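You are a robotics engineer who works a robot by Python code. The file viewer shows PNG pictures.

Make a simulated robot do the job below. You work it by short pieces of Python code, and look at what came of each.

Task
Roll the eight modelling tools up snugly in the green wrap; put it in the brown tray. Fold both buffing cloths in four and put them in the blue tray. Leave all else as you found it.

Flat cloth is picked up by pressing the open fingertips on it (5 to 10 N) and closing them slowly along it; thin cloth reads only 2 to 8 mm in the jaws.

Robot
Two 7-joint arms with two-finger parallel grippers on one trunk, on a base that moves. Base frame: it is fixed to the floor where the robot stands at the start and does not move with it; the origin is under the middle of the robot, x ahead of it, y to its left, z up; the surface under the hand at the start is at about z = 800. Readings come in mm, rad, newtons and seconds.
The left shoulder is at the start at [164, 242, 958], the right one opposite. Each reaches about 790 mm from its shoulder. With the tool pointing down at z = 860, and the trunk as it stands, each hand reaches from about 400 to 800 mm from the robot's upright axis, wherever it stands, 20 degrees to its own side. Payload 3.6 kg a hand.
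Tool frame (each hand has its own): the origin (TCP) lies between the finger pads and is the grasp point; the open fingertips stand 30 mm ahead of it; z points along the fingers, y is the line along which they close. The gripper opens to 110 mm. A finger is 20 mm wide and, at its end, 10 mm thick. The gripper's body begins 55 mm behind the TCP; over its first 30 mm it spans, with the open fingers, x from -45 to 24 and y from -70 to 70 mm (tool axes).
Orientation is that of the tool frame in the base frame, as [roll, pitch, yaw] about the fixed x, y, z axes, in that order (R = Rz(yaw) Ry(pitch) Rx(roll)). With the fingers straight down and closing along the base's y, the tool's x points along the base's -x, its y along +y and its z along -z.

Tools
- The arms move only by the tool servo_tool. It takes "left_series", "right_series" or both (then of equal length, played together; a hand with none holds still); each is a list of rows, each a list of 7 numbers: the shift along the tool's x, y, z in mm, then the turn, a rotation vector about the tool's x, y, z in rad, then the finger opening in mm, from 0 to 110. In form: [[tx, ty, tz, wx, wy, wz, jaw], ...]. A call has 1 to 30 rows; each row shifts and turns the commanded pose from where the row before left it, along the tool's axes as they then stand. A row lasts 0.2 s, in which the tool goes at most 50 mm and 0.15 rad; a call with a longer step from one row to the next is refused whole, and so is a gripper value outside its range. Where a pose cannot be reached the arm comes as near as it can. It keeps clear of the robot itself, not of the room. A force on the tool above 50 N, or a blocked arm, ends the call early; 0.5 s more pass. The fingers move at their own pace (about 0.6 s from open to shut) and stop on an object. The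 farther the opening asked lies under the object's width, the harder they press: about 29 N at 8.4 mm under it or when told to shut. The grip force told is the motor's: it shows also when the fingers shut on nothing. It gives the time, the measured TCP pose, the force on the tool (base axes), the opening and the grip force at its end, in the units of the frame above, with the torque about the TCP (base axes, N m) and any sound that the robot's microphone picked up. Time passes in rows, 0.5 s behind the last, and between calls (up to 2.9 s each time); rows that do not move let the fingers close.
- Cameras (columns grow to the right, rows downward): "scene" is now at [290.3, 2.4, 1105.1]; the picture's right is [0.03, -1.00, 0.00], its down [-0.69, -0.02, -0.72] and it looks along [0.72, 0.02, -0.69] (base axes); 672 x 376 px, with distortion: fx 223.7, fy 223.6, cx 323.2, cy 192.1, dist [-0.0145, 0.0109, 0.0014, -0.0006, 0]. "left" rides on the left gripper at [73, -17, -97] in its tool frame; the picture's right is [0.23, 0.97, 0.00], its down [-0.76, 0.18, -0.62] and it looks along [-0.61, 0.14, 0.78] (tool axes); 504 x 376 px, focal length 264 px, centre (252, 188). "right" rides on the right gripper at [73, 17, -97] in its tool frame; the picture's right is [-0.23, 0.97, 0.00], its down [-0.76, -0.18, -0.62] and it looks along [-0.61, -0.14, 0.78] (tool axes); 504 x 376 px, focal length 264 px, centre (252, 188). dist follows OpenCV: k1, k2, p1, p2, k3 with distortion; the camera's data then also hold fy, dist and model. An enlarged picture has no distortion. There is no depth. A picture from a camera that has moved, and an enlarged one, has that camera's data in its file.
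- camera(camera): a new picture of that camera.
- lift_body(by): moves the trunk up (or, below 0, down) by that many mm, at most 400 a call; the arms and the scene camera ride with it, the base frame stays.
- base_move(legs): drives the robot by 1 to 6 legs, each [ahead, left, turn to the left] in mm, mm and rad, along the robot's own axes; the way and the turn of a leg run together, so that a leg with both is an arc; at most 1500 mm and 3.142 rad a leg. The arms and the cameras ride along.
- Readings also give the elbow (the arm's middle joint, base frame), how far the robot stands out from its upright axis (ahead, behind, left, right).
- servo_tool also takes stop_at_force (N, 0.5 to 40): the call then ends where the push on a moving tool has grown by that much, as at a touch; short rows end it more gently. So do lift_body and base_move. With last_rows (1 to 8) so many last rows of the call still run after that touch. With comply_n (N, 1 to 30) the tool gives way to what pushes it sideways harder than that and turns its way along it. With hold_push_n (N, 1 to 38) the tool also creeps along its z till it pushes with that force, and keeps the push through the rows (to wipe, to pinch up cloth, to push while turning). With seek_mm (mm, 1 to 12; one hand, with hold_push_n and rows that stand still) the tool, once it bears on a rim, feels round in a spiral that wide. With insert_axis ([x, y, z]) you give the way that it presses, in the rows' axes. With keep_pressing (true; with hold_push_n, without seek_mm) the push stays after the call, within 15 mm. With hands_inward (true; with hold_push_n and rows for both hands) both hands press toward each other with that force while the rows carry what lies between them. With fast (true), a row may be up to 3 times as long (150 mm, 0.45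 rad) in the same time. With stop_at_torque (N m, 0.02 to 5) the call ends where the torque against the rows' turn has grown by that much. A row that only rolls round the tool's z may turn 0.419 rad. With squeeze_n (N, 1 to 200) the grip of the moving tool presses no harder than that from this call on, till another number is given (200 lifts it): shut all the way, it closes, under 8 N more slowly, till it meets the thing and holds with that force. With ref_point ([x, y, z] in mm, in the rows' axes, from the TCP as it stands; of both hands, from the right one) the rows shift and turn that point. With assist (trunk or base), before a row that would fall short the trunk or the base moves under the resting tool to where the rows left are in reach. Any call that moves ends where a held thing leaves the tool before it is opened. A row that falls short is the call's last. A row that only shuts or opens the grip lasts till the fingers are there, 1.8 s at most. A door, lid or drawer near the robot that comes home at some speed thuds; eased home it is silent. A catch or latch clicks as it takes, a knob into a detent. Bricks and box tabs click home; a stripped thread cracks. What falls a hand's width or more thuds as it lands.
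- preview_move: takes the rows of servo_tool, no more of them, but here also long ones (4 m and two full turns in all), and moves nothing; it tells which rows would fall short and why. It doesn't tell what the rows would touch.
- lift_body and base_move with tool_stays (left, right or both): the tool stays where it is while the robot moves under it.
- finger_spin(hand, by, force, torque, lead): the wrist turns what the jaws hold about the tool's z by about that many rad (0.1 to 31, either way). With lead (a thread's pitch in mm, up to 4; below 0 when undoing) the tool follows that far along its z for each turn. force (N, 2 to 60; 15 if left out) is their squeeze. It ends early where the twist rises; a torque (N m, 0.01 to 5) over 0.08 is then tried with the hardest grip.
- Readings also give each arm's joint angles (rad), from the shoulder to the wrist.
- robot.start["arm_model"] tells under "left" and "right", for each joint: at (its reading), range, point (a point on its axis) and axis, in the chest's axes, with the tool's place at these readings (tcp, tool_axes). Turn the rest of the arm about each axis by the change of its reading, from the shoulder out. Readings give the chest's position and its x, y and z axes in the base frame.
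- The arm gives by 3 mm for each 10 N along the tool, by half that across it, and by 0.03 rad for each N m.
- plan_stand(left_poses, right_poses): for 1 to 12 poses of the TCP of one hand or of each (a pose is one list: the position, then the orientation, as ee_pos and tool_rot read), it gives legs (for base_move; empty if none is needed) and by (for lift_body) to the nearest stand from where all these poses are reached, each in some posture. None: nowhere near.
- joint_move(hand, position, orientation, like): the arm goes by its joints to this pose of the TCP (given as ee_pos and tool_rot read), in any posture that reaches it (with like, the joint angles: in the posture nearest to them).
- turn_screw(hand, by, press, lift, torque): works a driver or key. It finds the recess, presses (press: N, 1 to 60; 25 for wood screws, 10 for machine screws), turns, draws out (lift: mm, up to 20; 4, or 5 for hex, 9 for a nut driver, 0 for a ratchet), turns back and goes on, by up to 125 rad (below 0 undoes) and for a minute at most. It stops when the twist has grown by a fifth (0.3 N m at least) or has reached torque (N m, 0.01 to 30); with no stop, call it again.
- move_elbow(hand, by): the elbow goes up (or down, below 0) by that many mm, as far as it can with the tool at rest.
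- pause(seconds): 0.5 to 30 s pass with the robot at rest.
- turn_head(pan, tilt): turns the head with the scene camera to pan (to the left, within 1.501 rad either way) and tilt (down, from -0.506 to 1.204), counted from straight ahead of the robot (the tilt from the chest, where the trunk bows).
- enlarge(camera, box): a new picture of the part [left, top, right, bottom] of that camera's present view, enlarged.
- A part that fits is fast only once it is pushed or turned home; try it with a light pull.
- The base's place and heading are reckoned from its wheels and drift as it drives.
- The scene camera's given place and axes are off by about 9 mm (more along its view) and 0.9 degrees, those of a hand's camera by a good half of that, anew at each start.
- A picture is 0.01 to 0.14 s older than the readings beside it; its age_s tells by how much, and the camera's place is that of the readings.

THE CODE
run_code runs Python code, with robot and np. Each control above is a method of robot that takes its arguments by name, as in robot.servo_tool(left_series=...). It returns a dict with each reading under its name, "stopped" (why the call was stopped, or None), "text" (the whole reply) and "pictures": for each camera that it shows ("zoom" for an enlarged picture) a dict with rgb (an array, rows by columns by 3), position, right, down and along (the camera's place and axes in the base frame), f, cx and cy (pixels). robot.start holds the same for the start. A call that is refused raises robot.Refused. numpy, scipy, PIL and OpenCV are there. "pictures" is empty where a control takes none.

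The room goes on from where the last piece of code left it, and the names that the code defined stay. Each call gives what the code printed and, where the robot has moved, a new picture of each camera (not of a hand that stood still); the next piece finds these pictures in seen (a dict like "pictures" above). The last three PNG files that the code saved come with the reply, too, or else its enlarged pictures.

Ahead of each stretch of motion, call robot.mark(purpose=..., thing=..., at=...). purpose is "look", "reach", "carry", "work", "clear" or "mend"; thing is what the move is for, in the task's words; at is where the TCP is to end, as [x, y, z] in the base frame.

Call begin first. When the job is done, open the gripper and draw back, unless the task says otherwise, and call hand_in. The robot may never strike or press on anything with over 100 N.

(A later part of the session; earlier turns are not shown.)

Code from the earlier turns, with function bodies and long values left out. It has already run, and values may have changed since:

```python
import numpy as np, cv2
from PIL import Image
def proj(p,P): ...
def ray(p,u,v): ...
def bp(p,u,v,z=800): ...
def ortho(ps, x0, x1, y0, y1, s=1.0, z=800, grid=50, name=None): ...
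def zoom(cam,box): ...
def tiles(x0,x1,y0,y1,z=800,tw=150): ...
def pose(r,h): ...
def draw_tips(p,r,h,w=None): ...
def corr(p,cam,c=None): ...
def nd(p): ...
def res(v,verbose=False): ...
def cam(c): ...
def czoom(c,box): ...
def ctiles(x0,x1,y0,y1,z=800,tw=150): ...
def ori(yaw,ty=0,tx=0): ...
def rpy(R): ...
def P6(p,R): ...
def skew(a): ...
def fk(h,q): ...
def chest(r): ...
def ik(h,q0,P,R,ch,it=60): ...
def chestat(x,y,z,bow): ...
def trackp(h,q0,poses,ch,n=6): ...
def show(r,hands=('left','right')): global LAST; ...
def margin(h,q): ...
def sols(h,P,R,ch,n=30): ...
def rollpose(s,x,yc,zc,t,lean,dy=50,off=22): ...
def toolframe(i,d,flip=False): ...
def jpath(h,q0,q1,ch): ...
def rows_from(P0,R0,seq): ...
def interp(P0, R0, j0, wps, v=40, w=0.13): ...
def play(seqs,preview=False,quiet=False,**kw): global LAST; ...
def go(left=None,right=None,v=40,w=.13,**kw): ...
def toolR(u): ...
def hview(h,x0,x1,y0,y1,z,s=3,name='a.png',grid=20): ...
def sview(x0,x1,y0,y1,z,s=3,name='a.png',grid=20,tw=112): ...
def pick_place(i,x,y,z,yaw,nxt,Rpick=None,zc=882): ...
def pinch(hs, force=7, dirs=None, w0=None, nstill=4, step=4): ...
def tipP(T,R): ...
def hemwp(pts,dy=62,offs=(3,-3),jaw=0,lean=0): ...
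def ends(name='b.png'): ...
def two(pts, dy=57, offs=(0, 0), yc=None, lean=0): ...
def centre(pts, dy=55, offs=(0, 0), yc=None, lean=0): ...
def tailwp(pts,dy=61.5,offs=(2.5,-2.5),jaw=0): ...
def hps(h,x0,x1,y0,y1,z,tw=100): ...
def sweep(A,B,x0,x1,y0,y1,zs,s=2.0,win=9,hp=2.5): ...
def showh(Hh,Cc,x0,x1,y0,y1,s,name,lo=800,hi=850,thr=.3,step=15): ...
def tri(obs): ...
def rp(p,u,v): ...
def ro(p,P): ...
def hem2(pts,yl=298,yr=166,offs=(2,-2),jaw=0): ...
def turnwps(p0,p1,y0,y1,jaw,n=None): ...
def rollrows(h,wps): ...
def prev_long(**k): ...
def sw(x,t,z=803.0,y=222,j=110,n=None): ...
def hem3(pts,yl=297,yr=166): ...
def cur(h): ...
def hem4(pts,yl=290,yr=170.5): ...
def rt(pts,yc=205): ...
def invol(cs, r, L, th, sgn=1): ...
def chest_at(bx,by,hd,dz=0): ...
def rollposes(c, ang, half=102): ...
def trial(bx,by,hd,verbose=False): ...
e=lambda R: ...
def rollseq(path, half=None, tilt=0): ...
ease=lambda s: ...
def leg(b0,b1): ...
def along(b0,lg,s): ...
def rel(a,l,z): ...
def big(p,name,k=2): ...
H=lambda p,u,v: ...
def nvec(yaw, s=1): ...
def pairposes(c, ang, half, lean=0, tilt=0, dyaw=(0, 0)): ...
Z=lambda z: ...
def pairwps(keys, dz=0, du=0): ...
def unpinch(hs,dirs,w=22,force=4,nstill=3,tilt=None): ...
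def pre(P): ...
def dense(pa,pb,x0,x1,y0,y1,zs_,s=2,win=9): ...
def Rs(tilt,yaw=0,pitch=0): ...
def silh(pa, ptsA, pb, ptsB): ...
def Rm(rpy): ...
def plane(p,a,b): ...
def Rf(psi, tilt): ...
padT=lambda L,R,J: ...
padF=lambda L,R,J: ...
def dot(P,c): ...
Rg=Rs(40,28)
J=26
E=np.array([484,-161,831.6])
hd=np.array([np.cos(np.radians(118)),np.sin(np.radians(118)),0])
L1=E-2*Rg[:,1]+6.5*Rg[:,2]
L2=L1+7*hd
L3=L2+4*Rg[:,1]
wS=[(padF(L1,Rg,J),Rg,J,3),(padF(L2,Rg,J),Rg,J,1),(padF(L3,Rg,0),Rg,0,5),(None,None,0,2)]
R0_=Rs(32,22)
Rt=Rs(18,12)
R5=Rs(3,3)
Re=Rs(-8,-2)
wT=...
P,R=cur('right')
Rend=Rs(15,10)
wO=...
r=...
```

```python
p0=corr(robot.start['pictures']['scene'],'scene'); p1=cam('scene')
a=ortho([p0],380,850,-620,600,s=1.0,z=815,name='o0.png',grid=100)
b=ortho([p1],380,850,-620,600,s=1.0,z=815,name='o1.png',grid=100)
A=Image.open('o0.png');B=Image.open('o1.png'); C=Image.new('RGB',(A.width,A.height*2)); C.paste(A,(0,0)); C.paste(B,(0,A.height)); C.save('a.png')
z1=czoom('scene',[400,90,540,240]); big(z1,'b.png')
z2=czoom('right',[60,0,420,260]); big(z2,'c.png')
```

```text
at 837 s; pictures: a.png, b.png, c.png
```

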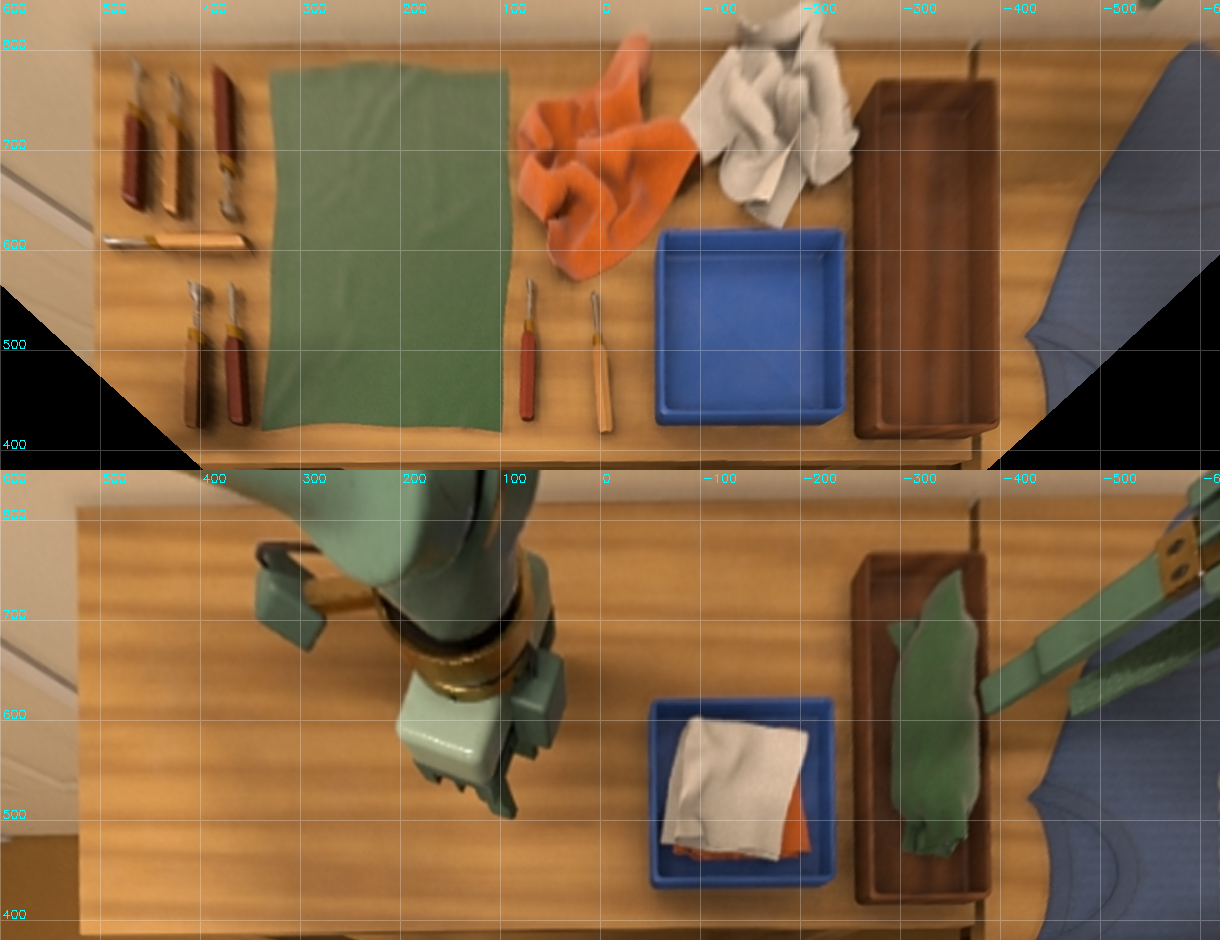

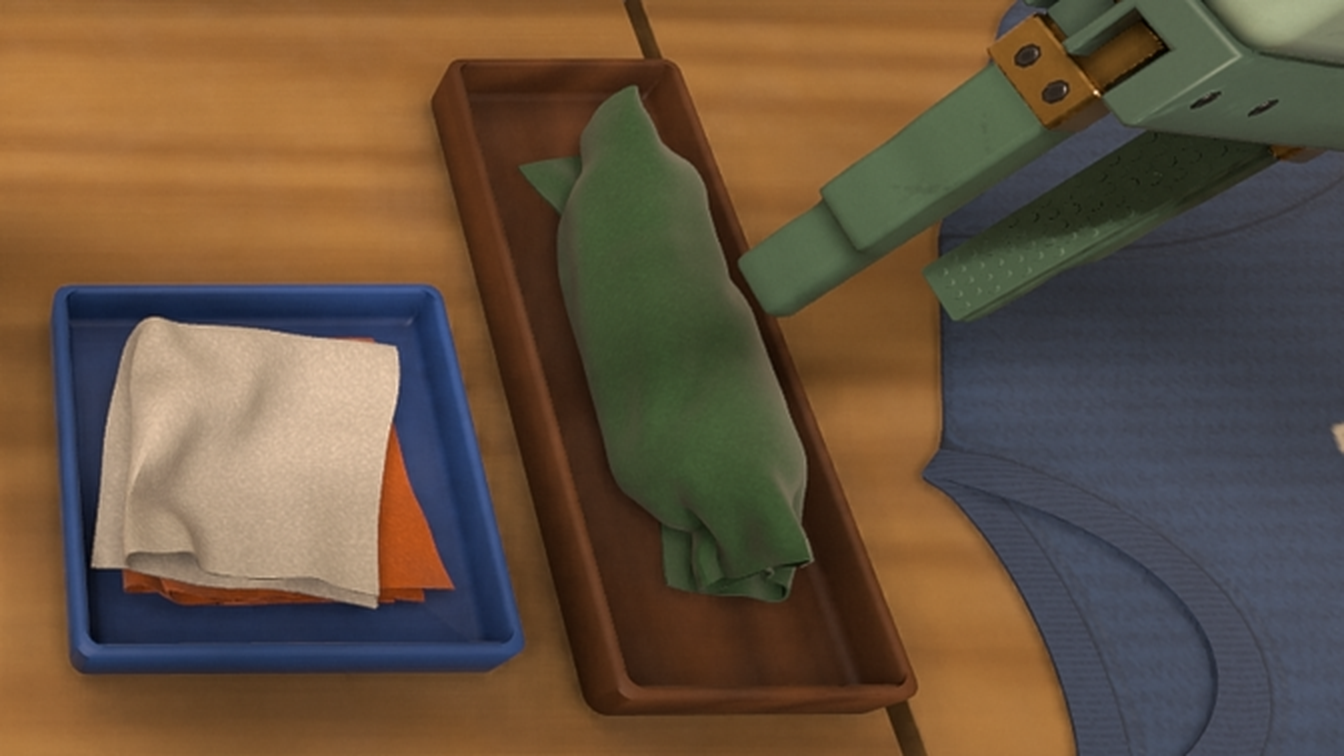

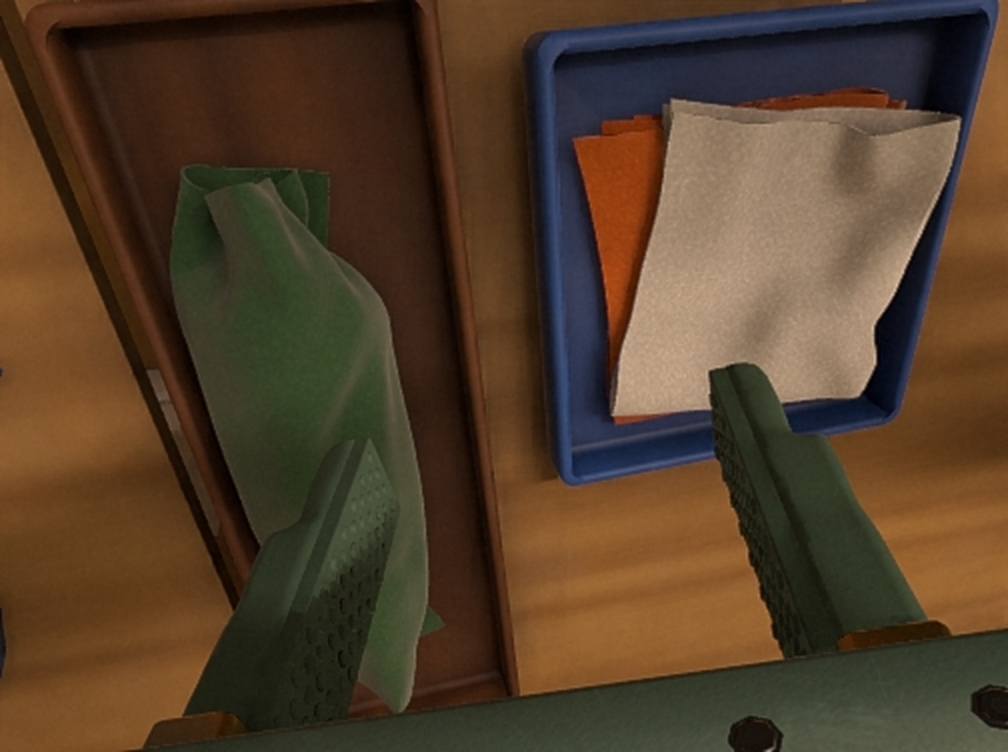

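```python
P,R=cur('left')
wF=[(np.array([490,260,1005.]),R,70,6)]
r=go(left=wF,preview=True)
if 'every row' in r['text']:
    robot.mark(purpose='clear',thing='white buffing cloth',at=[490.,260.,1005.])
    r=go(left=wF)
    z1=czoom('scene',[335,90,535,240]); big(z1,'a.png')
```

```text
every row is in reach
t=839.0 stopped=None
 left: p=[490.2, 259.9, 1005.7] rot=[3.136, 0.0, 1.222] w=70.2 ff=0.1 F=[-0.7, 0.1, 0.4] q=[2.124, 1.176, -1.649, 2.388, 2.494, -2.002, -0.044] left joints allow a turn about the tool's z of: [3.491, -3.316]
at 839 s; pictures: scene, left, a.png
```

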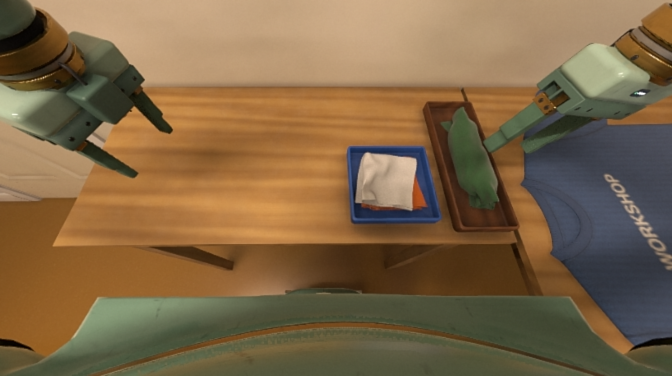

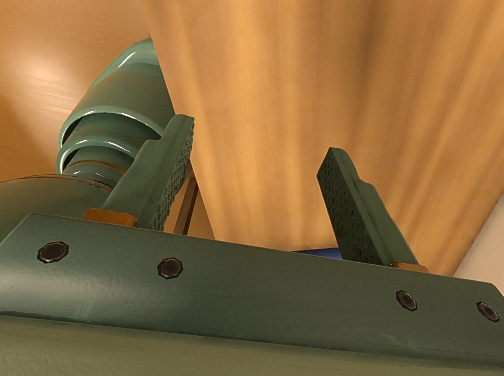

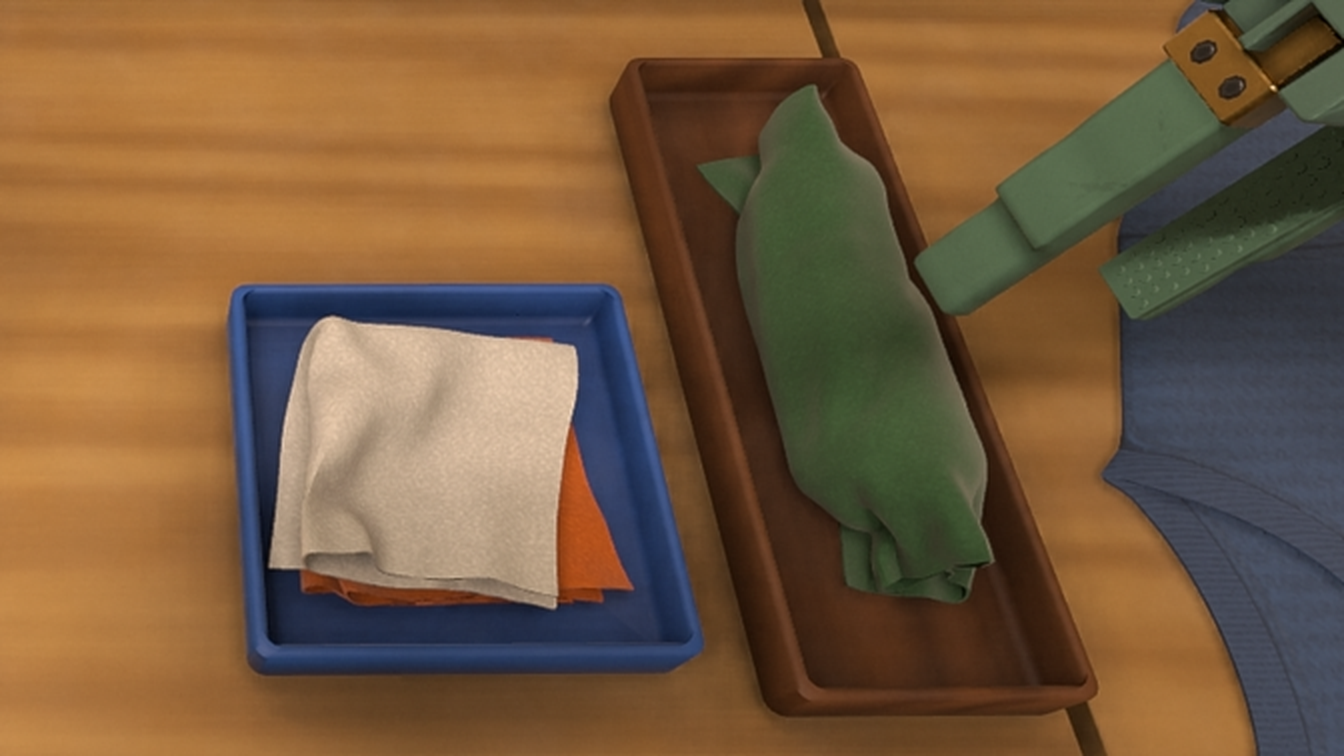

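Request:
hand_in()

```text
Handed in.
```

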